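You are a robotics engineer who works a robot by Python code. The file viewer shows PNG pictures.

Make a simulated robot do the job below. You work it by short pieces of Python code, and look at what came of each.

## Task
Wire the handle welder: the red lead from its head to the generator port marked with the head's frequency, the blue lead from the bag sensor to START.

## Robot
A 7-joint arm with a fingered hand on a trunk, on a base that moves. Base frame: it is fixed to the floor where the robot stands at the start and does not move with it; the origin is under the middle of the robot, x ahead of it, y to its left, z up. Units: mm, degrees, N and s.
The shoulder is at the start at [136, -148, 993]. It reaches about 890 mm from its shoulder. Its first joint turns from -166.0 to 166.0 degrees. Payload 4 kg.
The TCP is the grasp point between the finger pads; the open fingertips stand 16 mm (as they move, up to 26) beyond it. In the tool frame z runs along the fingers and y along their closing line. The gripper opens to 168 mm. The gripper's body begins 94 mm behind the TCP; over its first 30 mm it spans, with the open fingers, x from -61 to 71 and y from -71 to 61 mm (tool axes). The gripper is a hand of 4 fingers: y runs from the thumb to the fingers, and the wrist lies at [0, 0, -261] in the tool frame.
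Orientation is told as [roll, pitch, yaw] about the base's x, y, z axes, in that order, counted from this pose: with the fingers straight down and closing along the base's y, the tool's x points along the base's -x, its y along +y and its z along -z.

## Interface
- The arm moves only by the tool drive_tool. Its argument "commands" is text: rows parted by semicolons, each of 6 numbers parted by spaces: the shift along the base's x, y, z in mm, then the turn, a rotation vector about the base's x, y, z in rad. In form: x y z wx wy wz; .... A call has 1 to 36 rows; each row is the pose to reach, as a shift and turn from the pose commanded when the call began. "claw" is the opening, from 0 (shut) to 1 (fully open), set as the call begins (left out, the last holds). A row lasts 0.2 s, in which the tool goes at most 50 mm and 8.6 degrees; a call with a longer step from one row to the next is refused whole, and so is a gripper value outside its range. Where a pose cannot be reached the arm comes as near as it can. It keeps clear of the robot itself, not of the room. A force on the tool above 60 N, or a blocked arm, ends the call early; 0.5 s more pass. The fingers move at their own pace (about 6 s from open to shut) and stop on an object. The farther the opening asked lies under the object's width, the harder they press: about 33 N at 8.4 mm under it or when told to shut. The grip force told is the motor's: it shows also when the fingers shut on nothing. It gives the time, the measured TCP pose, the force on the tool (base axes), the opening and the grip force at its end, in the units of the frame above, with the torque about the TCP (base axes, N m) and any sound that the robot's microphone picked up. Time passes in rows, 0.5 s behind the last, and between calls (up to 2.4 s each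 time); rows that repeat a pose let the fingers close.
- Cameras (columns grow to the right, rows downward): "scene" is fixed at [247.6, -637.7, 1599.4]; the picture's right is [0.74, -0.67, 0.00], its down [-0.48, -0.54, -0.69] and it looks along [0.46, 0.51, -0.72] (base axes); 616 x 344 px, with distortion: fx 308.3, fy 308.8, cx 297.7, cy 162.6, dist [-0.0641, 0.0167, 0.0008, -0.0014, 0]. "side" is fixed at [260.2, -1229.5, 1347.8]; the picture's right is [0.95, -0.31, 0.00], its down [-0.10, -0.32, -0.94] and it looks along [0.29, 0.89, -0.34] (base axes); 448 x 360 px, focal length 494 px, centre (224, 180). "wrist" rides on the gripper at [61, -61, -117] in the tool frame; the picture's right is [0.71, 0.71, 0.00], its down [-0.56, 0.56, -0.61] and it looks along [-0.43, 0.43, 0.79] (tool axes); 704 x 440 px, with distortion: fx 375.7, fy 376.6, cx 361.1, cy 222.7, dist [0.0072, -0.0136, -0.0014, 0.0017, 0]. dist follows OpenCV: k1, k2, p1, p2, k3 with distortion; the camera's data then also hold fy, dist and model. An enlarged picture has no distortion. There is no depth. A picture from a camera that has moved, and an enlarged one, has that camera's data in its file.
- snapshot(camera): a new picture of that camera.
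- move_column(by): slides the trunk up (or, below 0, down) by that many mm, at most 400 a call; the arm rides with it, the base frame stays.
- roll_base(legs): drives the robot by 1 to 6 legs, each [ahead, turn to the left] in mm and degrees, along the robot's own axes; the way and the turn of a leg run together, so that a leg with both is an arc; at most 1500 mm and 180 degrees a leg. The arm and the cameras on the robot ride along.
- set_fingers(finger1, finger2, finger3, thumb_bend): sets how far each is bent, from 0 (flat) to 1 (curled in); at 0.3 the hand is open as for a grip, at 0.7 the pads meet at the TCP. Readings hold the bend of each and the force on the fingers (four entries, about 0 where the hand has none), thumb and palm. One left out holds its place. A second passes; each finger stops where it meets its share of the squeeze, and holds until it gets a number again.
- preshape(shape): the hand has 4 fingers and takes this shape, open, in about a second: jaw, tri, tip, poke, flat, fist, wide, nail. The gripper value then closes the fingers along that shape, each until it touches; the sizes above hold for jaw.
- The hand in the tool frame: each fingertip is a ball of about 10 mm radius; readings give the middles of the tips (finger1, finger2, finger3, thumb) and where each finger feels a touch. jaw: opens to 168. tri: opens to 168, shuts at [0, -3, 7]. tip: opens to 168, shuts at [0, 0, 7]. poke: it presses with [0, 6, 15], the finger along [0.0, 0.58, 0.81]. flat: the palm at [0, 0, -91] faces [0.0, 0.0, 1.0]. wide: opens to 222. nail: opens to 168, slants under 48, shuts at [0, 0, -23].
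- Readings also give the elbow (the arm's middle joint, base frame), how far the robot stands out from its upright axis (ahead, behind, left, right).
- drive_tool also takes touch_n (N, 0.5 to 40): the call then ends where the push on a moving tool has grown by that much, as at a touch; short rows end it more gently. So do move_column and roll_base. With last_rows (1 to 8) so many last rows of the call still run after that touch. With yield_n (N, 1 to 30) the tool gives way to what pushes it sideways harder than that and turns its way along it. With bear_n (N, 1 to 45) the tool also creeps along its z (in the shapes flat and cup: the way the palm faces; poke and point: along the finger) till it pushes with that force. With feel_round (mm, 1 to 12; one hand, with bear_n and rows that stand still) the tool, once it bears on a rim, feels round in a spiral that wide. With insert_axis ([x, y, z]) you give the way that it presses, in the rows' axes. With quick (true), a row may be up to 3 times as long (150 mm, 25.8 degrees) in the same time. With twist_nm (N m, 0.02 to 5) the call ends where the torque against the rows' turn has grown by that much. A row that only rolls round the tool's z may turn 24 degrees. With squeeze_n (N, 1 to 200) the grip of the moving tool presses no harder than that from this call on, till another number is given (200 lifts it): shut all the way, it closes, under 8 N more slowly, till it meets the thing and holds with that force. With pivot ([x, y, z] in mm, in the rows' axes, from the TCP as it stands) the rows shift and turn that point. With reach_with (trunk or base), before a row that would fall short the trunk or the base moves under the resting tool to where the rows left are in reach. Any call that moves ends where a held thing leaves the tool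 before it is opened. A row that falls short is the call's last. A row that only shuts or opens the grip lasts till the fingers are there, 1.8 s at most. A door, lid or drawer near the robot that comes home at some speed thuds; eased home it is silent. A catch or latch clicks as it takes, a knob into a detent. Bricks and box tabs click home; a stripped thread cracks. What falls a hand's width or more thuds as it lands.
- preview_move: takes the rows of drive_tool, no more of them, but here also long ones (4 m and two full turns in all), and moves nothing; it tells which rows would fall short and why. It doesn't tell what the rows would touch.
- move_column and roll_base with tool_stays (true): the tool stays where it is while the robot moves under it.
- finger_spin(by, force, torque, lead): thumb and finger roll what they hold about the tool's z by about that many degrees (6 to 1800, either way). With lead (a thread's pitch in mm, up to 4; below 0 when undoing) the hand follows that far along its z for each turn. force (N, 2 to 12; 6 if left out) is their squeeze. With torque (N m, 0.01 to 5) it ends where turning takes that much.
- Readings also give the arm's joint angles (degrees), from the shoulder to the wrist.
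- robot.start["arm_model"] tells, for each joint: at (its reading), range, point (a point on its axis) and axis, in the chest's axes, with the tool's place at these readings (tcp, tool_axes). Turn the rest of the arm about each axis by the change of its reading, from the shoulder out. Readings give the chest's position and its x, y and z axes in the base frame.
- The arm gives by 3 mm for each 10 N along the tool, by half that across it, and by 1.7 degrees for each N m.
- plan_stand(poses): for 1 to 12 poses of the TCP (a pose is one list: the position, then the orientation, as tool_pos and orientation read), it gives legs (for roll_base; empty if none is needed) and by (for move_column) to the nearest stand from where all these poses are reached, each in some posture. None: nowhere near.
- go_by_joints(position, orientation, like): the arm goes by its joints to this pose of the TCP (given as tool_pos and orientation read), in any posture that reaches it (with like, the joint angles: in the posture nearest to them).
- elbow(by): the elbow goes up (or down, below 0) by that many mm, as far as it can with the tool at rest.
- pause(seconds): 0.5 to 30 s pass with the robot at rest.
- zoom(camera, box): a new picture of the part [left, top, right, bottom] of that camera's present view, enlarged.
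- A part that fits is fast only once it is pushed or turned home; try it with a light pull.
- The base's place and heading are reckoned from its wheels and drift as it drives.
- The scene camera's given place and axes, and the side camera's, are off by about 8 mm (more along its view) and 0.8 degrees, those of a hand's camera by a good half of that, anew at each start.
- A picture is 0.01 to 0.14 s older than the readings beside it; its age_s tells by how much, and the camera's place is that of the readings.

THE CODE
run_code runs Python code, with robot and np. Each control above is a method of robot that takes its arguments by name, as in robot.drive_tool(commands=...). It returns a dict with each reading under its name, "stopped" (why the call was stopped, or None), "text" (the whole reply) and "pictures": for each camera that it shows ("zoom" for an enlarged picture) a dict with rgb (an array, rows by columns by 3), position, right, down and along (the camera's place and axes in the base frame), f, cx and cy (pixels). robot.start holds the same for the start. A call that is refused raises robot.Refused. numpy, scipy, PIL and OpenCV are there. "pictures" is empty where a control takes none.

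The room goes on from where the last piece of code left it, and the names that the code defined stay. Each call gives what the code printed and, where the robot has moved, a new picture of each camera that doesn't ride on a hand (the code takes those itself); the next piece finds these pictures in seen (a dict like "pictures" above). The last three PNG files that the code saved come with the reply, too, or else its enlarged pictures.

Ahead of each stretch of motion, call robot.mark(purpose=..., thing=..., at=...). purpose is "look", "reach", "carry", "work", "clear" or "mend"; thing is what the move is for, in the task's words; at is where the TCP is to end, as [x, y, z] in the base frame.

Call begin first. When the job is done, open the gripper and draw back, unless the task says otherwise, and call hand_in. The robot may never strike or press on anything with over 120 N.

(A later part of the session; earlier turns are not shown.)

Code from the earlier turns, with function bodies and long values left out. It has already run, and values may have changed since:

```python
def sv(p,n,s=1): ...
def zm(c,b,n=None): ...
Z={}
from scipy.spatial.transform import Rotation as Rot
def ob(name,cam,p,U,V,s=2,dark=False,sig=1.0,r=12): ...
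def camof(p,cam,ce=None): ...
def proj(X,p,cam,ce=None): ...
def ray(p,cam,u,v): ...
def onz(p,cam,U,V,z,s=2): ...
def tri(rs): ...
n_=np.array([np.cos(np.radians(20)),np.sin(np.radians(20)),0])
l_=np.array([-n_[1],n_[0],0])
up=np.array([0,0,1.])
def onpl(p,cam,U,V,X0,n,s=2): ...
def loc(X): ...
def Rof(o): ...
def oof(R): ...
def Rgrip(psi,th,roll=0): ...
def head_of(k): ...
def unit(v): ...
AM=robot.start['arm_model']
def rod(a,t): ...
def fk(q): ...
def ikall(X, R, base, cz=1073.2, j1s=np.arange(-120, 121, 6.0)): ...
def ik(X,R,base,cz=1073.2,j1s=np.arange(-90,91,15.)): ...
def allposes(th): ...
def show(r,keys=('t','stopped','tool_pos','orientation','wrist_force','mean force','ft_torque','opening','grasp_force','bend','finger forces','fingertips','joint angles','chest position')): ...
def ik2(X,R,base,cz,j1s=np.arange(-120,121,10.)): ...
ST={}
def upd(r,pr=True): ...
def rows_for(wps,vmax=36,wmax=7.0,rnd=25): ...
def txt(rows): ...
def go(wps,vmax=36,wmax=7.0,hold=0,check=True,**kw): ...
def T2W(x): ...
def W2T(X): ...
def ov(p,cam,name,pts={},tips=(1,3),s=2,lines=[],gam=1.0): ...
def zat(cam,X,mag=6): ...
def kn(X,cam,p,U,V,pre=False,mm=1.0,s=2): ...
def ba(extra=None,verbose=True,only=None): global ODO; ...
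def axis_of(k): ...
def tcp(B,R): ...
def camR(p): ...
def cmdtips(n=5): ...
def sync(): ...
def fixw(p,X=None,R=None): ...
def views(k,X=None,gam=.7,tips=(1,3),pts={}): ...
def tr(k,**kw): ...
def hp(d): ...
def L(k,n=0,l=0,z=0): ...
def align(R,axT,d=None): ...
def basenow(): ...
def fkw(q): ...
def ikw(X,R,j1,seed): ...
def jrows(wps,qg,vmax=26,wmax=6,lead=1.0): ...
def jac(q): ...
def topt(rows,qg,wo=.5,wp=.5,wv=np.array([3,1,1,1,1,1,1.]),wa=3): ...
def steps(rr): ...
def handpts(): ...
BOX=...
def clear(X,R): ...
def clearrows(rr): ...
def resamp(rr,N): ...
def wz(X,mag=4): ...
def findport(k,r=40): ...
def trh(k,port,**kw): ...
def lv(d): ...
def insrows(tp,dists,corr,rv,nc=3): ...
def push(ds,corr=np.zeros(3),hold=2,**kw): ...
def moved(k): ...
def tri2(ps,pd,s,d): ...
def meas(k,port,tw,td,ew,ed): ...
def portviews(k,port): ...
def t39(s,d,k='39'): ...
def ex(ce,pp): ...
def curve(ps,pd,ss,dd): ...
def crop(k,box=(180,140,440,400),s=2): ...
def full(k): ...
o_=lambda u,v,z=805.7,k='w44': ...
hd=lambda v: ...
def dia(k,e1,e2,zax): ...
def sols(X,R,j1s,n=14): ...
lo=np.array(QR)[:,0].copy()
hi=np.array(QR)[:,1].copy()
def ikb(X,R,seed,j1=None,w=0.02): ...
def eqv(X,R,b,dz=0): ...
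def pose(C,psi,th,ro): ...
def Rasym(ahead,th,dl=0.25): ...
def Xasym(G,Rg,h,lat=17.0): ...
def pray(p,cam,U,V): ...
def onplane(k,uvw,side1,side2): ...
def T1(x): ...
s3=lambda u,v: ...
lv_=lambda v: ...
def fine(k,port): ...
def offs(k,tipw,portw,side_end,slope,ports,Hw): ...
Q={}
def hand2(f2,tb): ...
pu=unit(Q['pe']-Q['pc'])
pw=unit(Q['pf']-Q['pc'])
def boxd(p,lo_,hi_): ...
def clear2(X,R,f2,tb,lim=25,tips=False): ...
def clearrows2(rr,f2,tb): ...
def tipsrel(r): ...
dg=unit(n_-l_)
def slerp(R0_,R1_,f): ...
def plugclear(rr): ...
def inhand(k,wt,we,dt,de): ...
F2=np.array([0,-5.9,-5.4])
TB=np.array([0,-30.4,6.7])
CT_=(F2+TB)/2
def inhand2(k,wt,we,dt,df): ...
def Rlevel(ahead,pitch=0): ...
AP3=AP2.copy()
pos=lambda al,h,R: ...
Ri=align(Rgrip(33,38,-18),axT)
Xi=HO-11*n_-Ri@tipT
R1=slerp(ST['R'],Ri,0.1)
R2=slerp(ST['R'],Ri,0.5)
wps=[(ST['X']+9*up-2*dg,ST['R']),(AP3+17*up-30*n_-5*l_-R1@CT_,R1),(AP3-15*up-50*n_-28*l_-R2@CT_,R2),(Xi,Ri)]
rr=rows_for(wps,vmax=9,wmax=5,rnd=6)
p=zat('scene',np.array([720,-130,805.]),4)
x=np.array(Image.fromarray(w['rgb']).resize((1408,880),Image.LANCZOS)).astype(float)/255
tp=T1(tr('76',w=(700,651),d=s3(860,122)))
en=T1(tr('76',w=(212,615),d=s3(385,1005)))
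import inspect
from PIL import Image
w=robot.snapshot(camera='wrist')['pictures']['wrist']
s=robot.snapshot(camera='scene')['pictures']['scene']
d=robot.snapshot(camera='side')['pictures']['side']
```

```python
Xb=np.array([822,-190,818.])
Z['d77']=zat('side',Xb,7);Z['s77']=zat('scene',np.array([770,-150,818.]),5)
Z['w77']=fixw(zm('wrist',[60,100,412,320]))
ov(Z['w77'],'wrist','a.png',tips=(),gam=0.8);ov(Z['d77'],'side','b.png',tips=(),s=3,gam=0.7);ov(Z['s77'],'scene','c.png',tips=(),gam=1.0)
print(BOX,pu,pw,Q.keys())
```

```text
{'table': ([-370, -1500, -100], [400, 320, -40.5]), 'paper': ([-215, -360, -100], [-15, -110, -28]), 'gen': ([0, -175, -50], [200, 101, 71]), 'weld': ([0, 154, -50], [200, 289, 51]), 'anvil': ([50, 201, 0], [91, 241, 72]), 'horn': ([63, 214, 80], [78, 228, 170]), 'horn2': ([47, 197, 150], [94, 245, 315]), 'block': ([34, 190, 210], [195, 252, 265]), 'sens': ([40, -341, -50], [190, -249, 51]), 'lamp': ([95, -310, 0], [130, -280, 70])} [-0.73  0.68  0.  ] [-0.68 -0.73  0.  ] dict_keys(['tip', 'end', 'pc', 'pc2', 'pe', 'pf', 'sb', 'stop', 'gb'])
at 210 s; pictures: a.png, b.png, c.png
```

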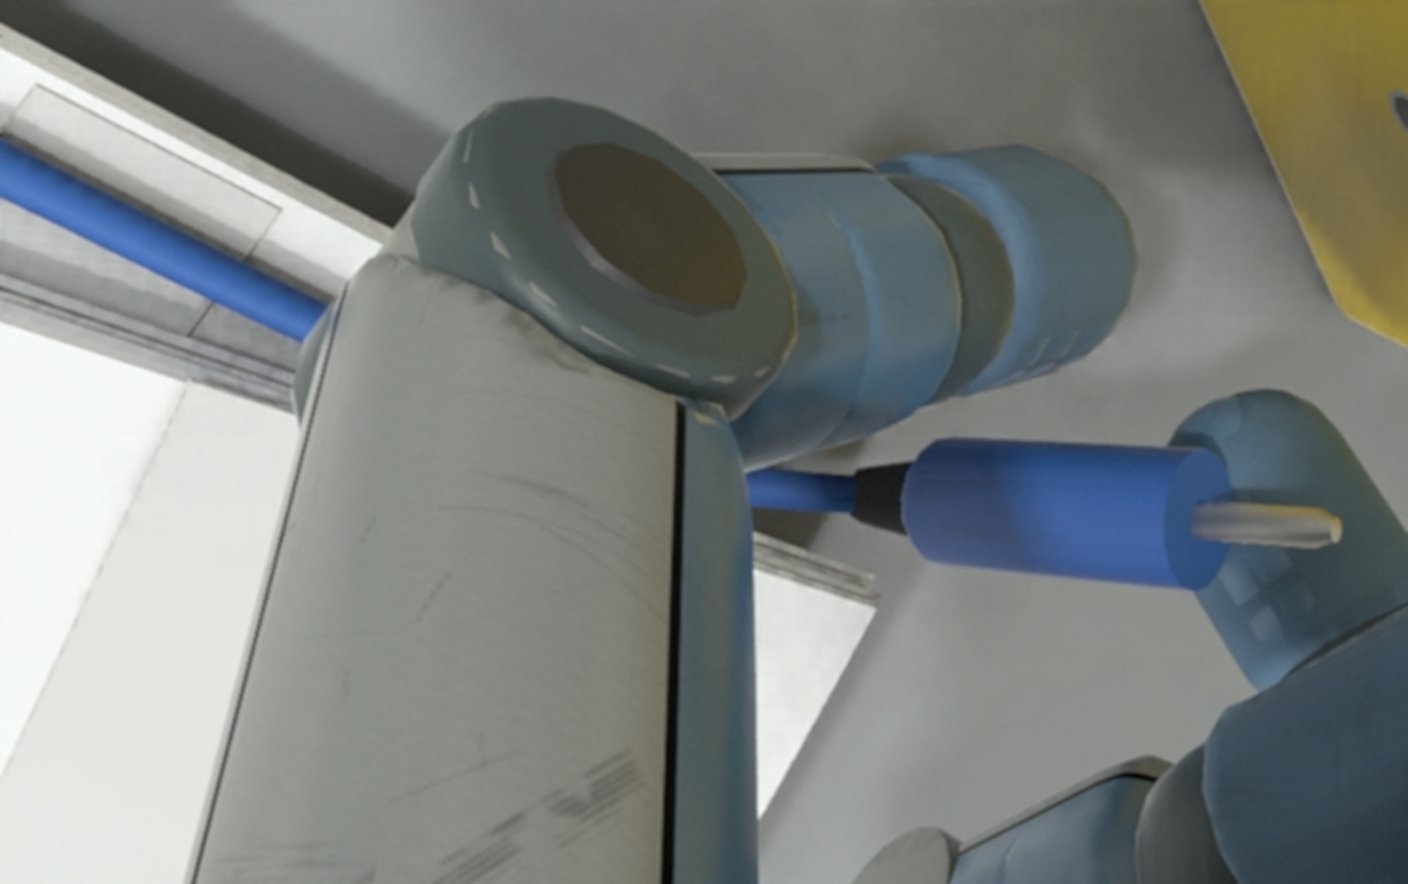

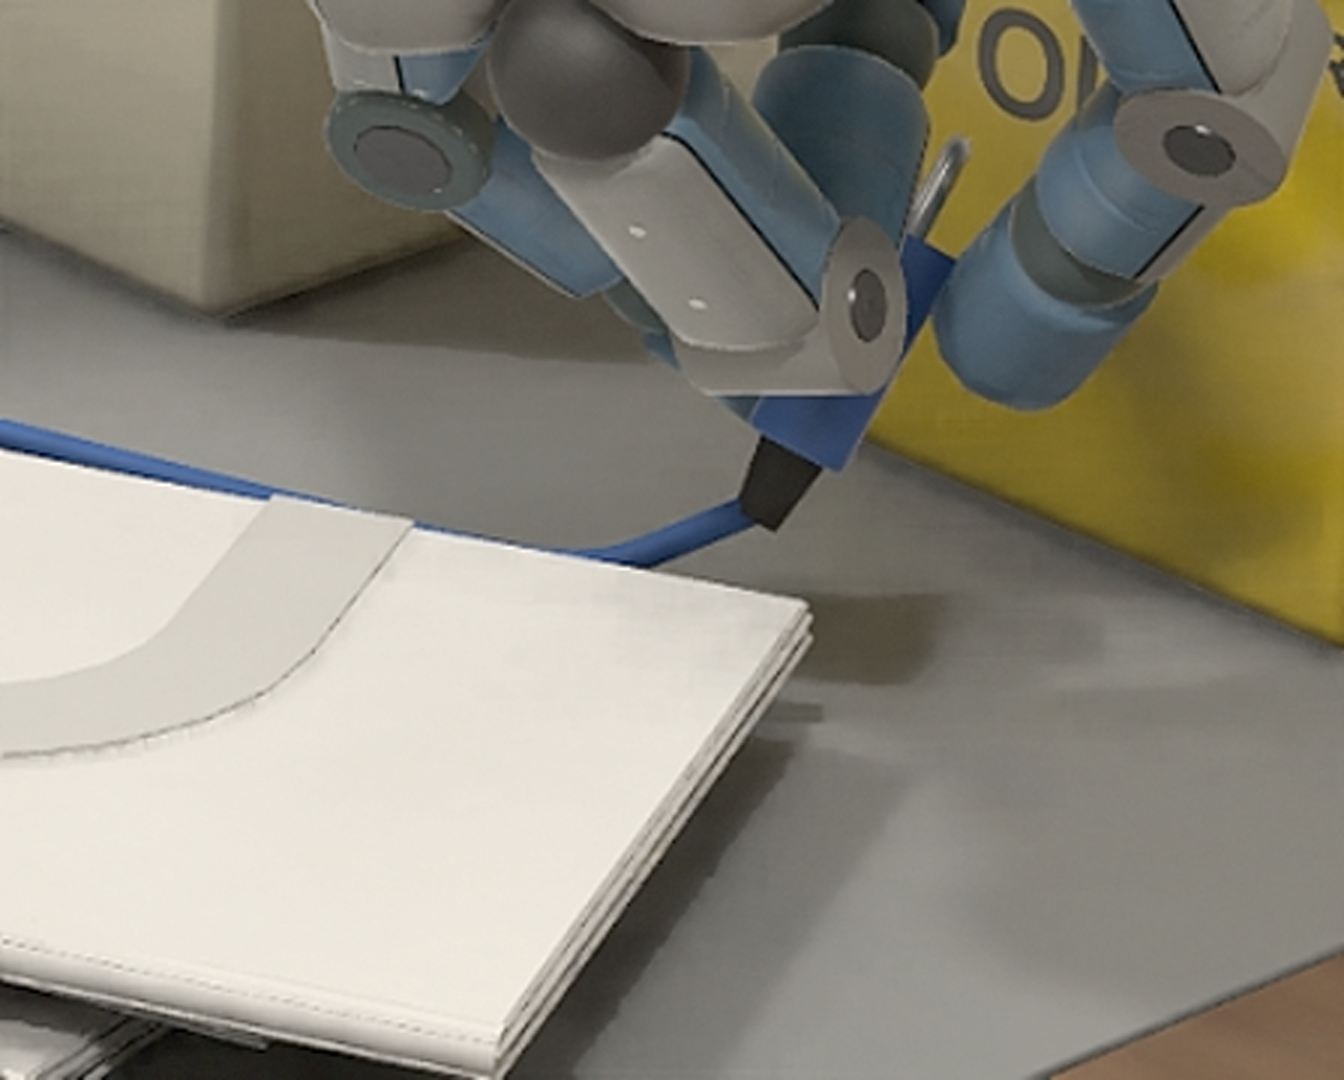

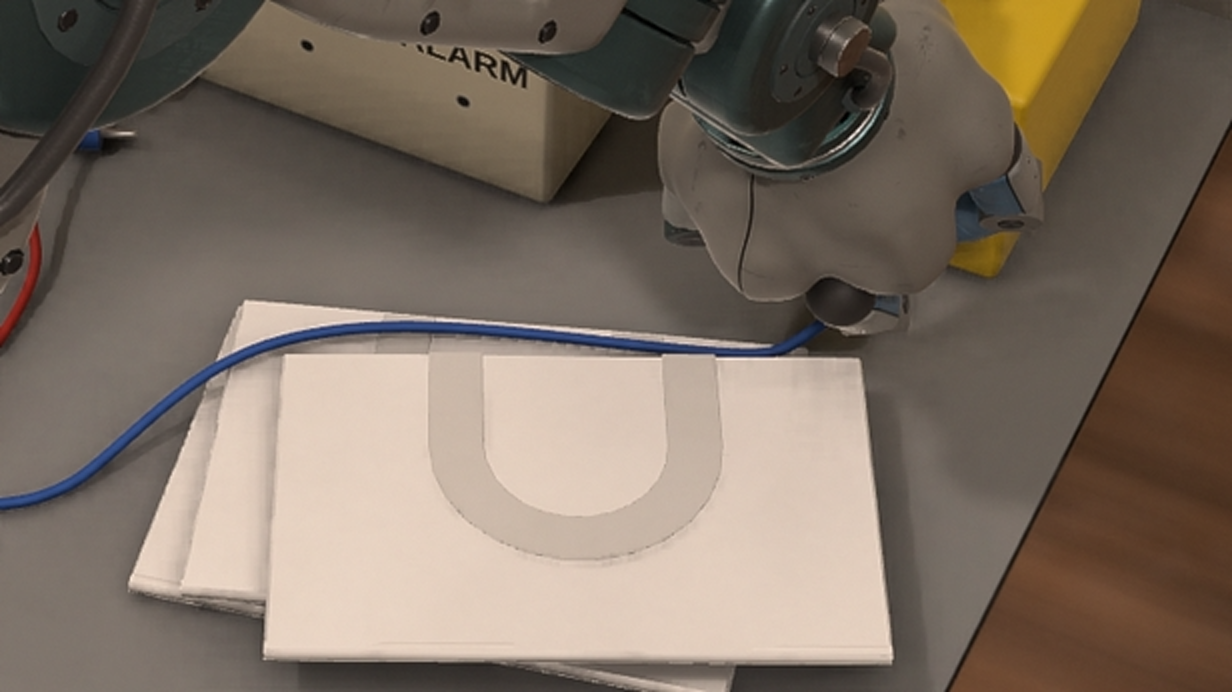

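```python
J2=tr('77',d=s3(615,562),s=(775,350))
PCn=tr('77',d=s3(808,603),s=(861,359),w=(877,610))
J1=tr('77',d=s3(757,519),w=(855,495))
TPn=tr('77',d=s3(962,141),w=(1337,528))
print('scene only',onz(Z['s77'],'scene',775,350,817),onz(Z['s77'],'scene',400,326,817),onz(Z['s77'],'scene',807,349,814.8),onz(Z['s77'],'scene',861,359,819.8),onz(Z['s77'],'scene',283,355,819.8),onz(Z['s77'],'scene',892,660,819.8),onz(Z['s77'],'scene',264,655,819.8))
print('wrist',o_(877,610,819.8,'w77'),o_(0,168,817,'w77'),o_(310,320,817,'w77'))
R=ST['R'];print(R, ST['X'], R@unit(np.array([0.6,-8.5,-13])))
print([T2W(np.array(x)) for x in ST['r']['fingertips']]);print(ST['r']['text'])
```

```text
[ 813.   -185.54  814.86] [1.28, 1.28] tool [-39.22 -42.93   2.85] loc [ -38.1  -283.48  -23.91]
[ 827.94 -210.57  819.  ] [0.6, 0.67, 1.17] tool [-43.58 -13.86   4.52] loc [ -32.62 -312.11  -19.77]
[ 828.9  -194.14  822.93] [0.29, 0.29] tool [-30.88 -24.99   3.54] loc [ -26.11 -297.    -15.84]
[ 857.27 -188.43  867.45] [1.14, 1.14] tool [ 11.42  -1.39 -18.22] loc [   2.5  -301.34   28.68]
scene only [ 809.95 -186.89  817.  ] [722.74 -91.33 817.  ] [ 819.95 -192.77  814.8 ] [ 826.53 -211.25  819.8 ] [682.77 -76.28 819.8 ] [ 739.93 -303.51  819.8 ] [ 596.89 -169.02  819.8 ]
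wrist [ 828.92 -210.57  819.8 ] [ 775.08 -145.74  817.  ] [ 789.76 -163.2   817.  ]
[[ 0.62  0.58  0.53]
 [ 0.62 -0.77  0.11]
 [ 0.47  0.26 -0.84]] [ 860.63 -194.61  847.09] [-0.73  0.35  0.58]
[array([ 931.16, -117.26,  920.32]), array([ 861.49, -195.32,  847.3 ]), array([ 847.28, -186.07,  902.49]), array([ 848.06, -171.75,  833.49])]
t: 209.6
tool_pos: [861.9, -194.3, 848.4]
orientation: [17.3, 28.3, -134.9]
wrist_force: [-0.3, -0.2, 0.0]
ft_torque: [0.04, 0.01, 0.0]
opening: 116.7
grasp_force: 0.2
shape: fingers
bend: [0.0, 0.74, 1.0, 0.62]
finger forces: [0.0, 0.2, 0.0, 0.0, 0.1, 0.0]
fingertips: [[126.8, 0.0, -15.6], [0.2, 1.1, 0.2], [23.3, 0.2, -52.7], [0.0, -28.5, 7.3]]
joint angles: [11.2, -48.7, 41.7, 93.7, -5.3, 12.1, 54.2]
elbow: [492.6, -239.0, 1244.7]
joints allow a turn about the tool's z of: [120.0, -230.0]
trunk travel left (down, up): [-557.0, 33.0]
robot x, y, heading: [132.4, -90.2, -35.1]
stands out: [697.0, 255.0, 455.0, 267.0]
chest position: [132.5, -93.8, 1073.4]
chest axes: [[0.817, -0.5767, -0.0001], [0.5767, 0.817, 0.0], [0.0, 0.0, 1.0]]
stops so far: 1
stopped in row 17: the held thing left the tool; the commanded pose is now the measured one
at 210 s; pictures: none, as the robot has not moved
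```

```python
from scipy.optimize import minimize
def fpos(b):
    rho=np.interp(b,[0.3,0.7,0.74,0.775,0.8,1.0],[94,10,1.1,-4,-7.6,-23.3]);z=np.interp(b,[0.3,0.7,0.74,0.775,0.8,1.0],[7,7,0.2,-4.3,-11.3,-52.7])
    hy=np.interp(rho,[-24,-4.6,-2.7,17,40],[34,44.2,45.2,55,66]);return rho,z,hy
def caps(X,R,b2,bt):
    r2,z2,h2=fpos(b2);rt,zt,ht=fpos(bt);out=[]
    for tip,hub in (((0,r2,z2),(0,h2,-42)),((0,-rt,zt),(0,-ht,-42))):
        A=X+R@np.array(tip);B=X+R@np.array(hub);u=unit(B-A);out.append((A,np.array([u,R[:,0],np.cross(u,R[:,0])]).T))
    return out
dv=lambda h,p:np.array([np.cos(h)*np.cos(p),np.sin(h)*np.cos(p),np.sin(p)])
J3=np.array([797,-171,816.8]);D0=dv(np.radians(-47),0)
def chain(q):
    d=[dv(q[0],q[1]),dv(q[2],q[3]),dv(q[4],q[5])];j2=J3+20.5*d[0];j1=j2+20.5*d[1];return d,j2,j1
def segseg(p,d,L1,A,u,L2):
    w=p-A;b=d@u;dd=d@w;e=u@w;den=1-b*b
    t_=np.clip((e-b*dd)/den,0,L2);s_=np.clip(t_*b-dd,0,L1);t_=np.clip(e+s_*b,0,L2);return s_,t_,p+s_*d-A-t_*u
def simul(path,q0,k=18,mu=0.4,com=25,pr=6):
    q=q0.copy();prev=None;log=[]
    for it,(X,R,b2,bt) in enumerate(path):
        C=caps(X,R,b2,bt)
        def E(q):
            d,j2,j1=chain(q);e=0
            for x,y in ((D0,d[0]),(d[0],d[1]),(d[1],d[2])): e+=.5*k*np.arctan2(np.linalg.norm(np.cross(x,y)),x@y)**2
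            e+=(j1[2]+com*d[2][2]-820)+0.05*(j1[2]+j2[2]-1640)+5*min(0,j2[2]-816.8)**2
            for i,(A,M) in enumerate(C):
                s_,t_,v=segseg(j1,d[2],54,A,M[:,0],55);e+=5*min(0,np.linalg.norm(v)-16.5)**2
                if prev and prev[0][i][0]>0:
                    N,nn,s0,loc0,off=prev[0][i];sl=(j1+s0*d[2]+off-(off@d[2])*d[2])-(A+M@loc0);sl-=nn*(sl@nn);e+=mu*N*np.sqrt(sl@sl+0.0004)
            if prev: sl=(j2-prev[1])[:2];e+=mu*prev[2]*np.sqrt(sl@sl+0.0004)
            return e
        if it>0: q=minimize(E,q,method='BFGS',options=dict(maxiter=40,gtol=1e-2)).x
        d,j2,j1=chain(q);pc=[];row=[]
        for i,(A,M) in enumerate(C):
            s_,t_,v=segseg(j1,d[2],54,A,M[:,0],55);g=np.linalg.norm(v)-16.5;nn=unit(v);cp=j1+s_*d[2]-6.5*nn
            N=max(0,-10*g) if it>0 else (0.7 if i==0 else 0)
            pc.append((N,nn,s_,M.T@(cp-A),-6.5*nn));row+=[s_,g,N]
        prev=(pc,j2.copy(),max(0,-10*(j2[2]-816.8)))
        aT=R.T@d[2]
        if it%pr==0 or it==len(path)-1: print(it,'plug h,p',np.round(np.degrees(q[4:6])),'seg',np.round(np.degrees(q[2:4])),'f2 s,g,N',np.round(row[:3],1),'th',np.round(row[3:],1),'tau %.0f skew %.0f'%(np.degrees(np.arctan2(aT[2],aT[0])),np.degrees(np.arcsin(aT[1]))))
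    return q
def angs(v): v=unit(v);return [np.arctan2(v[1],v[0]),np.arcsin(v[2])]
J2m=np.array([811,-186,816.8])
q0=np.array(angs(J2m-J3)+angs(J1-J2m)+angs(TPn-J1))
X0=ST['X'].copy();R0=ST['R'].copy()
d,j2,j1=chain(q0);print(j1,[ (segseg(j1,d[2],54,A,M[:,0],55)[:2],np.linalg.norm(segseg(j1,d[2],54,A,M[:,0],55)[2])) for A,M in caps(X0,R0,.74,.62)])
def mkpath(steps):
    cur=(X0,R0,.74,.615);out=[cur]
    for X,R,b2,bt,n in steps:
        X=cur[0] if X is None else X;R=cur[1] if R is None else R;b2=cur[2] if b2 is None else b2;bt=cur[3] if bt is None else bt
        rv=Rot.from_matrix(R@cur[1].T).as_rotvec()
        for s_ in np.linspace(0,1,n+1)[1:]: out.append((cur[0]+s_*(X-cur[0]),Rot.from_rotvec(rv*s_).as_matrix()@cur[1],cur[2]+s_*(b2-cur[2]),cur[3]+s_*(bt-cur[3])))
        cur=(X,R,b2,bt)
    return out
print(lo,hi)
for hdg,tl,rl in ((0,50,0),(0,55,0),(5,50,-5),(-5,50,5),(5,45,0)):
    Rv=Rgrip(hdg,tl,rl);Xv=np.array([850,-195,830])-Rv@[0,0,7]
    print(hdg,tl,rl,np.round(ikb(Xv,Rv,np.array(ST['r']['joint angles']))[0]),ikb(Xv,Rv,np.array(ST['r']['joint angles']))[1],clear2(Xv,Rv,(0,16,7),(0,-16,7),30))
```

```text
[ 828.8  -194.09  822.9 ] [((np.float64(38.78316171664225), np.float64(1.9004263353205033)), np.float64(15.316327504716593)), ((np.float64(22.8207389797107), np.float64(4.049584467886621)), np.float64(21.235940007184087))]
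[-164. -135.  -84.    2.  -84. -115. -172.] [164. 135. 118. 147.  84. 115. 172.]
0 50 0 [ 17. -49.  51.  77. -19.  32. -46.] 0.00955118692137812 {'stack': (5.4, 'f3'), 'low': (10.4, 'f3'), 'table': (25.2, 'f3')}
0 55 0 [ 20. -53.  49.  82. -18.  23. -49.] 0.009343406197092527 {'stack': (0.2, 'f3'), 'low': (5.2, 'f3'), 'table': (20.0, 'f3')}
5 50 -5 [ 15. -49.  50.  77. -15.  34. -53.] 0.010158116940801184 {'stack': (5.0, 'f3'), 'low': (10.0, 'f3'), 'table': (24.8, 'f3')}
-5 50 5 [ 19. -49.  51.  77. -23.  28. -40.] 0.009078096445228629 {'sens': (29.8, 'tip'), 'stack': (5.0, 'f3'), 'low': (10.0, 'f3'), 'table': (24.8, 'f3')}
5 45 0 [ 13. -43.  55.  67. -25.  43. -47.] 0.011504754265406794 {'stack': (10.5, 'f3'), 'low': (15.5, 'f3')}
at 210 s; pictures: none, as the robot has not moved
```

```python
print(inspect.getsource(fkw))
import types
names={'q0','R0','X0','D0','caps','chain','dv','J3','J2','J1','angs','fpos','segseg','simul','mkpath','d','R','j1','j2','w','s','f','Xb','Rv','Xv','hdg','tl','rl'}
for nm,fn in list(globals().items()):
    if isinstance(fn,types.FunctionType) and fn.__globals__ is globals():
        def allnames(c):
            o=set(c.co_names)
            for k_ in c.co_consts:
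                if isinstance(k_,types.CodeType): o|=allnames(k_)
            return o
        u_=allnames(fn.__code__)&names
        if u_: print(nm,u_)
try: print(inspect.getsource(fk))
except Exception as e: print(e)
```

```text
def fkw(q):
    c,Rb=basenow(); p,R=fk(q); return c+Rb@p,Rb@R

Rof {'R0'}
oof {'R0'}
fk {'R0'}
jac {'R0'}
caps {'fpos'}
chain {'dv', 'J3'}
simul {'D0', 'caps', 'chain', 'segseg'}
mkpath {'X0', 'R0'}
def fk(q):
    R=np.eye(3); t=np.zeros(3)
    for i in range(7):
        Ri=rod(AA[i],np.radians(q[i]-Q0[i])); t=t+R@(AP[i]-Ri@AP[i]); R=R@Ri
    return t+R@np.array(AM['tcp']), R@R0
at 210 s; pictures: none, as the robot has not moved
```

```python
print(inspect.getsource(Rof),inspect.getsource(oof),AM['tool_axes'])
Xs0,Rs0=X0.copy(),R0.copy()
R0=np.diag([-1.,1,-1])
print(np.abs(Rof(ST['r']['orientation'])-Rs0).max(), fkw(np.array(ST['r']['joint angles'])),Rs0)
def mkpath(steps):
    cur=(Xs0,Rs0,.74,.615);out=[cur]
    for X,R,b2,bt,n in steps:
        X=cur[0] if X is None else X;R=cur[1] if R is None else R;b2=cur[2] if b2 is None else b2;bt=cur[3] if bt is None else bt
        rv=Rot.from_matrix(R@cur[1].T).as_rotvec()
        for s_ in np.linspace(0,1,n+1)[1:]: out.append((cur[0]+s_*(X-cur[0]),Rot.from_rotvec(rv*s_).as_matrix()@cur[1],cur[2]+s_*(b2-cur[2]),cur[3]+s_*(bt-cur[3])))
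        cur=(X,R,b2,bt)
    return out
used=set()
for nm,fn in list(globals().items()):
    if isinstance(fn,types.FunctionType) and fn.__globals__ is globals():
        used|={x for x in allnames(fn.__code__) if x in globals() and not callable(globals()[x]) and not isinstance(globals()[x],types.ModuleType)}
print(sorted(used))
```

```text
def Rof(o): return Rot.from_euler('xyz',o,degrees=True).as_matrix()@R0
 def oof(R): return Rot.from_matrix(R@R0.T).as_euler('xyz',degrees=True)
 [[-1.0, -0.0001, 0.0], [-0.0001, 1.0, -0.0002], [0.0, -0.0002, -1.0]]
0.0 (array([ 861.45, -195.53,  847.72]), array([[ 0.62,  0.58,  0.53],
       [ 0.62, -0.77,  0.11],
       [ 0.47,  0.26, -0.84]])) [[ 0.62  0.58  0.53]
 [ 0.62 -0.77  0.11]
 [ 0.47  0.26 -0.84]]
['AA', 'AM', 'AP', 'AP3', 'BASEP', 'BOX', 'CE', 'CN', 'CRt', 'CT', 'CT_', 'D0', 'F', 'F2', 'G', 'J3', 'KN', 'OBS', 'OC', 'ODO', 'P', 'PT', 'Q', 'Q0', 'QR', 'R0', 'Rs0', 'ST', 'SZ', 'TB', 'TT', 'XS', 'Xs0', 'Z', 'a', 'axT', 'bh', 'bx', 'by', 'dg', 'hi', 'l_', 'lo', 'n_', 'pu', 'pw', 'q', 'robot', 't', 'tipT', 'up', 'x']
at 210 s; pictures: none, as the robot has not moved
```

```python
qn=np.array(ST['r']['joint angles'])
for hdg,tl,rl in ((0,45,0),(5,45,0),(10,45,0),(5,50,-5),(10,40,0),(10,45,-10)):
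    Rv=Rgrip(hdg,tl,rl);Xv=np.array([853,-195,832])-Rv@[0,0,7];sol=ikb(Xv,Rv,qn)
    print(hdg,tl,rl,np.round(sol[0]),round(sol[1],2),clear2(Xv,Rv,(0,16,7),(0,-16,7),30))
import time;t0_=time.time()
Rv=Rgrip(5,45,0);Xv=np.array([853,-195,832])-Rv@[0,0,7]
qq=simul(mkpath([(None,None,None,.655,6),(Xv,Rv,None,None,36),(None,None,.672,.672,18)]),q0);print(time.time()-t0_)
```

```text
0 45 0 [ 11. -56.  40. 110.   7. -14.  99.] 0.01 {'sens': (28.3, 'tip'), 'stack': (12.5, 'f3'), 'low': (17.5, 'f3')}
5 45 0 [ 13. -54.  40. 109.   1. -14.  91.] 0.01 {'sens': (29.6, 'tip'), 'stack': (12.5, 'f3'), 'low': (17.5, 'f3')}
10 45 0 [ 15. -53.  41. 108.  -5. -14.  84.] 0.01 {'lamp': (28.5, 'f1'), 'stack': (12.5, 'f3'), 'low': (17.9, 'f3')}
5 50 -5 [ 13. -59.  42. 112.   8. -24.  93.] 0.01 {'sens': (29.6, 'tip'), 'stack': (7.0, 'f3'), 'low': (12.0, 'f3'), 'table': (26.8, 'f3')}
10 40 0 [ 13. -51.  40. 104.  -5.  -5.  84.] 0.01 {'sens': (29.5, 'f1'), 'lamp': (18.5, 'f1'), 'stack': (17.6, 'f3'), 'low': (22.9, 'th')}
10 45 -10 [ 13. -58.  41. 109.   7. -15.  85.] 0.01 {'lamp': (24.2, 'f1'), 'stack': (11.3, 'f3'), 'low': (16.3, 'f3'), 'table': (27.8, 'th')}
0 plug h,p [11. 57.] seg [-24.  17.] f2 s,g,N [38.8 -1.2  0.7] th [22.3  5.4  0. ] tau -27 skew 26
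6 plug h,p [14. 59.] seg [-26.  15.] f2 s,g,N [37.8 -0.1  0.7] th [26.5  0.   0. ] tau -30 skew 25
12 plug h,p [21. 61.] seg [-31.   8.] f2 s,g,N [36.5 -0.1  0.8] th [29.   1.5  0. ] tau -28 skew 16
18 plug h,p [28. 62.] seg [-35.   2.] f2 s,g,N [35.4 -0.1  0.9] th [31.5  2.5  0. ] tau -26 skew 8
24 plug h,p [35. 61.] seg [-37.   1.] f2 s,g,N [33.4 -0.1  1. ] th [33.3  2.9  0. ] tau -24 skew 0
30 plug h,p [41. 54.] seg [-41.   3.] f2 s,g,N [32.5 -0.1  1. ] th [37.5  2.5  0. ] tau -17 skew -10
36 plug h,p [46. 50.] seg [-37.   5.] f2 s,g,N [29.3 -0.1  1.3] th [39.  -0.   0.3] tau -14 skew -20
42 plug h,p [51. 54.] seg [-35.  -4.] f2 s,g,N [28.  -0.2  1.6] th [41.1 -0.1  0.5] tau -18 skew -25
48 plug h,p [34. 47.] seg [-40.  -1.] f2 s,g,N [29.1 -0.1  1.1] th [38.5 -0.   0.3] tau -6 skew -20
54 plug h,p [20. 39.] seg [-37.   6.] f2 s,g,N [29.3 -0.1  1.1] th [34.8 -0.   0.3] tau 5 skew -11
60 plug h,p [ 6. 32.] seg [-30.  10.] f2 s,g,N [28.9 -0.1  1.1] th [29.4 -0.1  0.6] tau 13 skew -1
2.035266637802124
at 210 s; pictures: none, as the robot has not moved
```

```python
def VP(p,hdg,tl,rl):
    Rv=Rgrip(hdg,tl,rl);return np.array(p,float)-Rv@[0,0,7],Rv
print('now V',Xs0+Rs0@[0,0,7])
print('v1');qq=simul(mkpath([(None,None,.695,.695,18),(*VP([852,-195,828],8,45,0),None,None,36),(None,None,.672,.672,12)]),q0)
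print('v2');qq=simul(mkpath([(None,None,None,.655,6),(*VP([855,-202,830],10,45,0),None,None,36),(None,None,.672,.672,18)]),q0)
print('v3');qq=simul(mkpath([(*VP([855,-200,829],12,45,-5),None,None,36),(None,None,.672,.672,18)]),q0)
print('v4');qq=simul(mkpath([(*VP([852,-196,827],20,42,-10),None,None,36),(None,None,.672,.672,18)]),q0)
```

```text
now V [ 864.34 -193.84  841.2 ]
v1
0 plug h,p [11. 57.] seg [-24.  17.] f2 s,g,N [38.8 -1.2  0.7] th [22.3  5.4  0. ] tau -27 skew 26
6 plug h,p [ 7. 55.] seg [-25.  15.] f2 s,g,N [40.8 -0.1  0.6] th [24.5  1.4  0. ] tau -26 skew 29
12 plug h,p [ 3. 50.] seg [-31.  16.] f2 s,g,N [45.7 -0.1  0.7] th [27.7 -0.1  0.8] tau -21 skew 33
18 plug h,p [-4. 51.] seg [-34.  14.] f2 s,g,N [52.5 -0.1  0.7] th [30.2 -0.1  0.7] tau -23 skew 37
24 plug h,p [-4. 54.] seg [-33.   1.] f2 s,g,N [48.5 -0.1  0.6] th [31.  -0.   0.1] tau -24 skew 31
30 plug h,p [-1. 53.] seg [-35.  -0.] f2 s,g,N [43.1 -0.1  0.8] th [30.3 -0.   0.1] tau -19 skew 25
36 plug h,p [ 2. 52.] seg [-37.  -0.] f2 s,g,N [38.1 -0.1  0.9] th [29.2 -0.   0.2] tau -14 skew 19
42 plug h,p [ 7. 49.] seg [-38.   2.] f2 s,g,N [33.7 -0.1  1. ] th [28.8 -0.   0.2] tau -8 skew 11
48 plug h,p [14. 43.] seg [-41.   4.] f2 s,g,N [31.1 -0.1  1.1] th [30.6 -0.   0.3] tau -0 skew 1
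54 plug h,p [17. 39.] seg [-43.   5.] f2 s,g,N [29.2 -0.1  1.4] th [32.4 -0.   0.5] tau 6 skew -7
60 plug h,p [ 8. 32.] seg [-32.  14.] f2 s,g,N [26.7 -0.1  1. ] th [26.7 -0.   0.2] tau 13 skew 0
66 plug h,p [ 1. 26.] seg [-28.  13.] f2 s,g,N [25.9 -0.1  1.1] th [22.3 -0.1  0.7] tau 19 skew 7
v2
0 plug h,p [11. 57.] seg [-24.  17.] f2 s,g,N [38.8 -1.2  0.7] th [22.3  5.4  0. ] tau -27 skew 26
6 plug h,p [14. 59.] seg [-26.  15.] f2 s,g,N [37.8 -0.1  0.7] th [26.5  0.   0. ] tau -30 skew 25
12 plug h,p [17. 61.] seg [-32.   7.] f2 s,g,N [36.8 -0.1  0.8] th [28.4  1.1  0. ] tau -28 skew 18
18 plug h,p [20. 62.] seg [-36.   1.] f2 s,g,N [36.1 -0.1  0.9] th [29.9  2.   0. ] tau -26 skew 13
24 plug h,p [20. 62.] seg [-38.   0.] f2 s,g,N [33.8 -0.1  1. ] th [29.7  2.6  0. ] tau -24 skew 9
30 plug h,p [21. 62.] seg [-41.   0.] f2 s,g,N [31.4 -0.1  1.1] th [29.7  3.   0. ] tau -21 skew 4
36 plug h,p [26. 55.] seg [-45.   3.] f2 s,g,N [31.  -0.1  1.1] th [33.   3.1  0. ] tau -12 skew -4
42 plug h,p [27. 49.] seg [-49.   4.] f2 s,g,N [30.5 -0.1  1.1] th [35.7  2.6  0. ] tau -5 skew -11
48 plug h,p [11. 42.] seg [-42.   8.] f2 s,g,N [31.3 -0.1  1. ] th [31.8  2.3  0. ] tau 3 skew -1
54 plug h,p [-2. 35.] seg [-34.   9.] f2 s,g,N [31.8 -0.1  0.8] th [27.1 -0.   0.1] tau 9 skew 10
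60 plug h,p [-12.  31.] seg [-34.  10.] f2 s,g,N [33.9 -0.1  0.7] th [23.9 -0.   0.4] tau 12 skew 18
v3
0 plug h,p [11. 57.] seg [-24.  17.] f2 s,g,N [38.8 -1.2  0.7] th [22.3  5.4  0. ] tau -27 skew 26
6 plug h,p [19. 61.] seg [-32.   7.] f2 s,g,N [37.1 -0.1  0.8] th [25.2  6.9  0. ] tau -27 skew 19
12 plug h,p [22. 61.] seg [-36.   1.] f2 s,g,N [36.3 -0.1  0.9] th [27.2  8.   0. ] tau -25 skew 14
18 plug h,p [25. 61.] seg [-38.   1.] f2 s,g,N [33.6 -0.1  1. ] th [27.3  8.7  0. ] tau -22 skew 9
24 plug h,p [29. 56.] seg [-42.   2.] f2 s,g,N [32.2 -0.1  1. ] th [30.2  9.4  0. ] tau -16 skew 2
30 plug h,p [31. 49.] seg [-45.   4.] f2 s,g,N [31.4 -0.1  1.1] th [33.8  9.3  0. ] tau -8 skew -5
36 plug h,p [28. 34.] seg [-22.  10.] f2 s,g,N [24.2 -0.2  1.9] th [30.4 -0.1  1. ] tau 9 skew -10
42 plug h,p [15. 30.] seg [-27.  13.] f2 s,g,N [26.3 -0.1  1.3] th [27.  -0.1  1.4] tau 15 skew 0
48 plug h,p [ 3. 27.] seg [-32.  13.] f2 s,g,N [29.7 -0.1  1. ] th [24.  -0.1  1.1] tau 18 skew 11
54 plug h,p [-6. 27.] seg [-36.  12.] f2 s,g,N [32.8 -0.2  1.7] th [22.8 -0.2  2. ] tau 18 skew 18
v4
0 plug h,p [11. 57.] seg [-24.  17.] f2 s,g,N [38.8 -1.2  0.7] th [22.3  5.4  0. ] tau -27 skew 26
6 plug h,p [22. 61.] seg [-33.   6.] f2 s,g,N [36.9 -0.1  0.8] th [25.1  6.7  0. ] tau -28 skew 18
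12 plug h,p [28. 61.] seg [-37.   0.] f2 s,g,N [35.4 -0.1  0.9] th [26.3  7.7  0. ] tau -26 skew 14
18 plug h,p [33. 58.] seg [-41.   1.] f2 s,g,N [33.4 -0.1  1. ] th [27.6  8.8  0. ] tau -22 skew 8
24 plug h,p [38. 51.] seg [-45.   2.] f2 s,g,N [32.9 -0.1  1. ] th [31.3  9.5  0. ] tau -14 skew 2
30 plug h,p [40. 45.] seg [-48.   3.] f2 s,g,N [32.1 -0.1  1.1] th [34.4  9.4  0. ] tau -7 skew -4
36 plug h,p [42. 39.] seg [-51.   4.] f2 s,g,N [31.3 -0.1  1.1] th [37.1  8.8  0. ] tau -1 skew -10
42 plug h,p [28. 26.] seg [-27.  10.] f2 s,g,N [25.2 -0.1  1.4] th [27.4 -0.2  1.7] tau 15 skew -3
48 plug h,p [16. 22.] seg [-32.  13.] f2 s,g,N [27.4 -0.1  1.4] th [23.6 -0.2  1.5] tau 20 skew 7
54 plug h,p [ 7. 22.] seg [-36.  13.] f2 s,g,N [30.4 -0.2  1.6] th [21.9 -0.2  2. ] tau 22 skew 16
at 210 s; pictures: none, as the robot has not moved
```

```python
Q['pcn']=np.array([828.5,-210.6,819.8])
_c2=clear2
def clear2(X,R,f2,tb,lim=25,tips=False):
    out=_c2(X,R,f2,tb,lim,tips);out.pop('stack',None)
    hp_,tag=hand2(np.array(f2,float),np.array(tb,float));W=X+hp_[:,:3]@R.T
    d_=boxd((W-Q['pcn'])@np.array([pu,pw,up]).T,(0,0,-5),(198,127,0))-hp_[:,3];i=np.argmin(d_)
    if d_[i]<lim: out['top']=(round(float(d_[i]),1),str(tag[i]))
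    return out
XA,RA=VP([852,-196,828],13,44,-3)
qq=simul(mkpath([(XA,RA,None,None,36),(None,None,.677,.677,18)]),q0)
rr=rows_for([(XA,RA)],4,3.5);print(len(rr),clearrows2(rr,(0,1.1,0.2),(0,-28.5,7.3)))
robot.mark(purpose='mend',thing='blue lead',at=[float(v) for v in np.round(XA)])
r=go([(XA,RA)],4,3.5);sync()
def look(k,X):
    Z['d'+k]=zat('side',X,9);Z['s'+k]=zat('scene',np.array([770,-150,818.]),5);Z['w'+k]=fixw(zm('wrist',[180,100,532,320]))
    for c in 'wds': Z[c+k]['X']=ST['X'].copy(); Z[c+k]['R']=ST['R'].copy()
    ov(Z['w'+k],'wrist','a.png',tips=(1,3),gam=0.75);ov(Z['d'+k],'side','b.png',tips=(),s=3,gam=0.7);ov(Z['s'+k],'scene','c.png',tips=(),gam=1.0)
look('78',np.array([840,-192,830.]))
```

```text
0 plug h,p [11. 57.] seg [-24.  17.] f2 s,g,N [38.8 -1.2  0.7] th [22.3  5.4  0. ] tau -27 skew 26
6 plug h,p [22. 61.] seg [-32.   7.] f2 s,g,N [36.7 -0.1  0.8] th [25.7  7.1  0. ] tau -28 skew 17
12 plug h,p [28. 61.] seg [-37.   0.] f2 s,g,N [35.4 -0.1  0.9] th [28.1  8.2  0. ] tau -26 skew 11
18 plug h,p [34. 58.] seg [-40.   1.] f2 s,g,N [33.3 -0.1  1. ] th [30.4  9.2  0. ] tau -21 skew 3
24 plug h,p [38. 51.] seg [-45.   2.] f2 s,g,N [32.8 -0.1  1. ] th [35.1  9.4  0. ] tau -14 skew -5
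30 plug h,p [41. 45.] seg [-48.   3.] f2 s,g,N [32.  -0.1  1.1] th [39.2  8.6  0. ] tau -7 skew -13
36 plug h,p [43. 40.] seg [-51.   5.] f2 s,g,N [31.1 -0.1  1.1] th [42.7  6.9  0. ] tau -0 skew -20
42 plug h,p [29. 34.] seg [-28.   4.] f2 s,g,N [26.9 -0.1  1.3] th [33.4 -0.1  1.1] tau 9 skew -12
48 plug h,p [18. 29.] seg [-32.   8.] f2 s,g,N [28.5 -0.1  1.3] th [30.1 -0.1  1.2] tau 14 skew -3
54 plug h,p [ 9. 29.] seg [-36.  10.] f2 s,g,N [29.9 -0.1  1.4] th [27.6 -0.1  1.4] tau 15 skew 5
11 {'sens': (19.7, 'f1'), 'lamp': (6.6, 'f1'), 'low': (14.7, 'f3'), 'table': (16.5, 'tip'), 'top': (9.3, 'f3')}
t: 212.2 | tool_pos: [847.3, -196.7, 833.4] | orientation: [3.9, 43.9, -164.2] | wrist_force: [0.0, -0.1, -1.5] | ft_torque: [0.01, -0.01, 0.0] | opening: 116.6 | grasp_force: 3.0 | bend: [0.0, 0.76, 1.0, 0.6] | finger forces: [0.1, 2.9, 0.0, 0.0, 2.9, 0.0] | fingertips: [[126.8, 0.0, -15.6], [0.1, -1.9, -1.8], [23.3, 0.2, -52.7], [-0.2, -28.4, 6.5]] | touch: [-, [0.2, -10.3, -2.3], -, [0.0, -21.8, 1.7]] | joint angles: [14.6, -52.8, 41.5, 106.7, -5.1, -11.9, 79.6] | joints allow a turn about the tool's z of: [100.0, -250.0] | robot x, y, heading: [132.4, -90.2, -35.1] | chest position: [132.7, -93.8, 1073.4] | stops so far: 1
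at 212 s; pictures: scene, side, a.png, b.png, c.png
```

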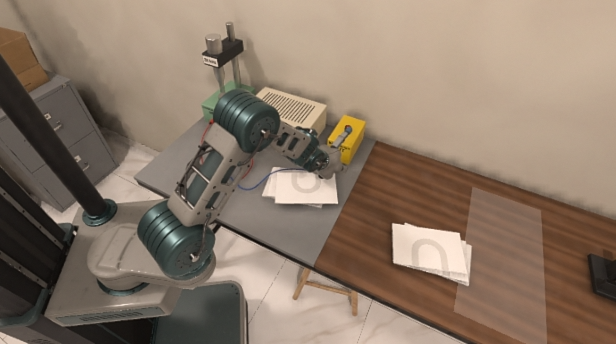

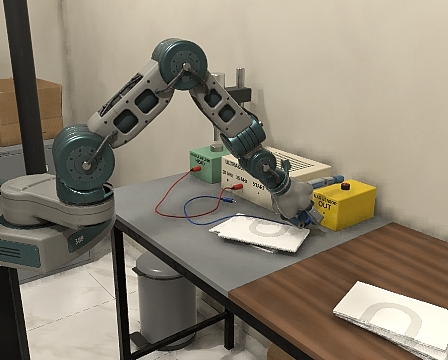

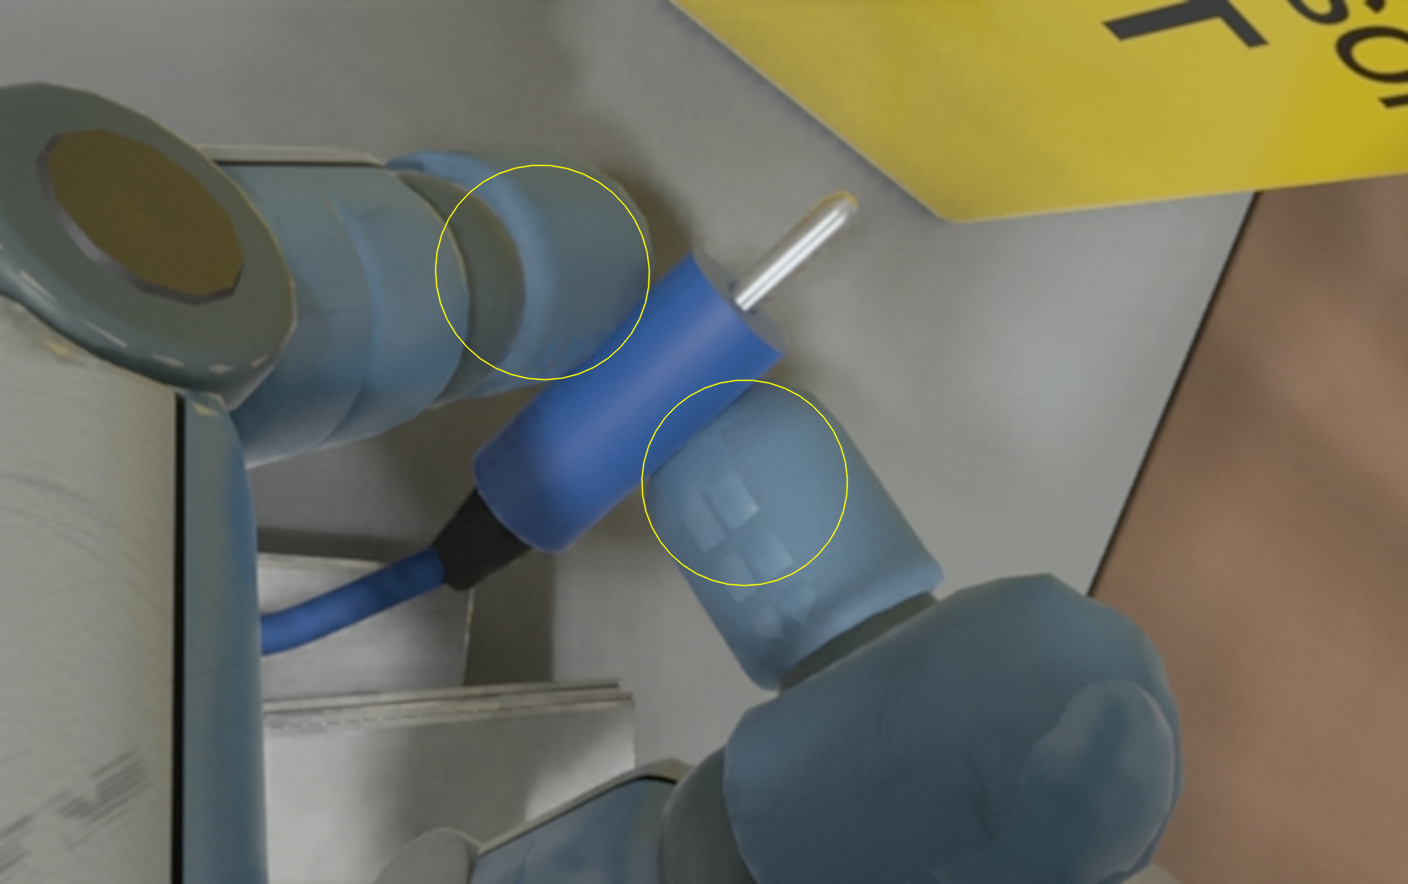

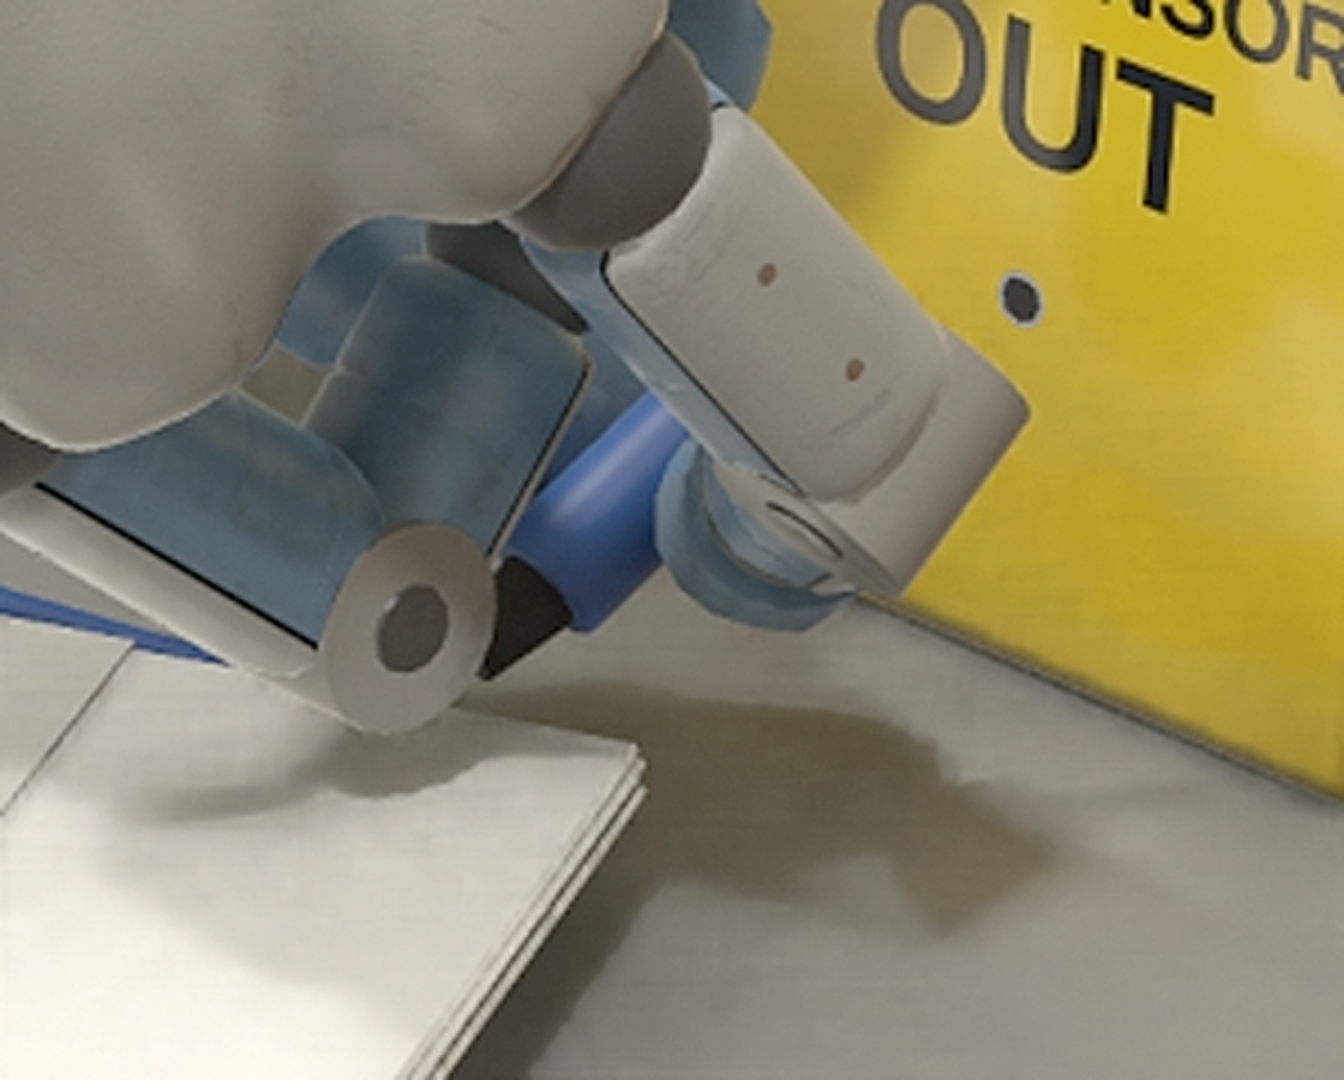

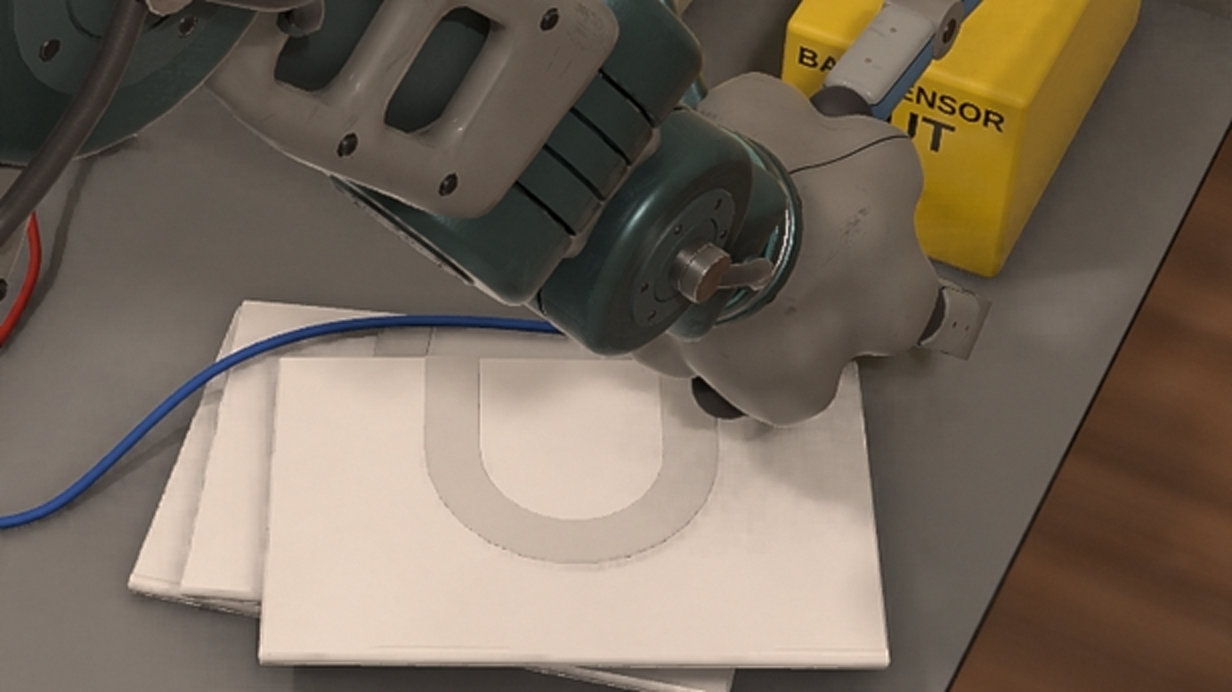

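```python
Z['d78b']=zat('side',np.array([838,-186,828.]),20);ov(Z['d78b'],'side','b.png',tips=(1,3),s=3,gam=0.7)
Z['f78']=wz(T2W([0,-16,-2]),4);ov(Z['f78'],'wrist','a.png',tips=(1,3),pts={'t2':T2W([0.2,-10.3,-2.3]),'tt':T2W([0,-21.8,1.7])},gam=.7)
tp=onplane('78',(853,197),s3(505,645),s3(672,440));en=onplane('78',(447,570),s3(505,645),s3(672,440))
tT,eT=W2T(tp),W2T(en);aT=unit(tT-eT);print(tp,en,tT,eT,np.linalg.norm(tp-en),aT,np.degrees(np.arctan2(aT[2],aT[0])),eT-aT*eT[0]/aT[0])
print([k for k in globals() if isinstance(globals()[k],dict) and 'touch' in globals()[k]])
for k in list(globals()):
    v=globals()[k]
    if isinstance(v,dict) and 'text' in v and 'touch' in v['text']: print(k);show(v)
```

```text
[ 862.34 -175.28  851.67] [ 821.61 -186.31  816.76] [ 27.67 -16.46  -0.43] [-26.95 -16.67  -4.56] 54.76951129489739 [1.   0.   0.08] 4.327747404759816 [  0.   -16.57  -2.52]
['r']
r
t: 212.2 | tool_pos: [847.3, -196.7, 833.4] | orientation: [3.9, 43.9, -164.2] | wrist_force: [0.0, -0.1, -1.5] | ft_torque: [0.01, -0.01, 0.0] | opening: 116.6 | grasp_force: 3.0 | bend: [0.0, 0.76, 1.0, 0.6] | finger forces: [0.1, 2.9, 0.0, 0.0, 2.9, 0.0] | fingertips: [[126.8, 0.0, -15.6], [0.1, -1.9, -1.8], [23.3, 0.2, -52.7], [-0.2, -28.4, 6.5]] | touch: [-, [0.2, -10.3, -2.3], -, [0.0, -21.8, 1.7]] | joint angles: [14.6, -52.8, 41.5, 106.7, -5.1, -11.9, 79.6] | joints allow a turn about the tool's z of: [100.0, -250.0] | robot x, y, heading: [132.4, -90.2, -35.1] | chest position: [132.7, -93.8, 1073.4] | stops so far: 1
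at 212 s; pictures: b.png, a.png
```

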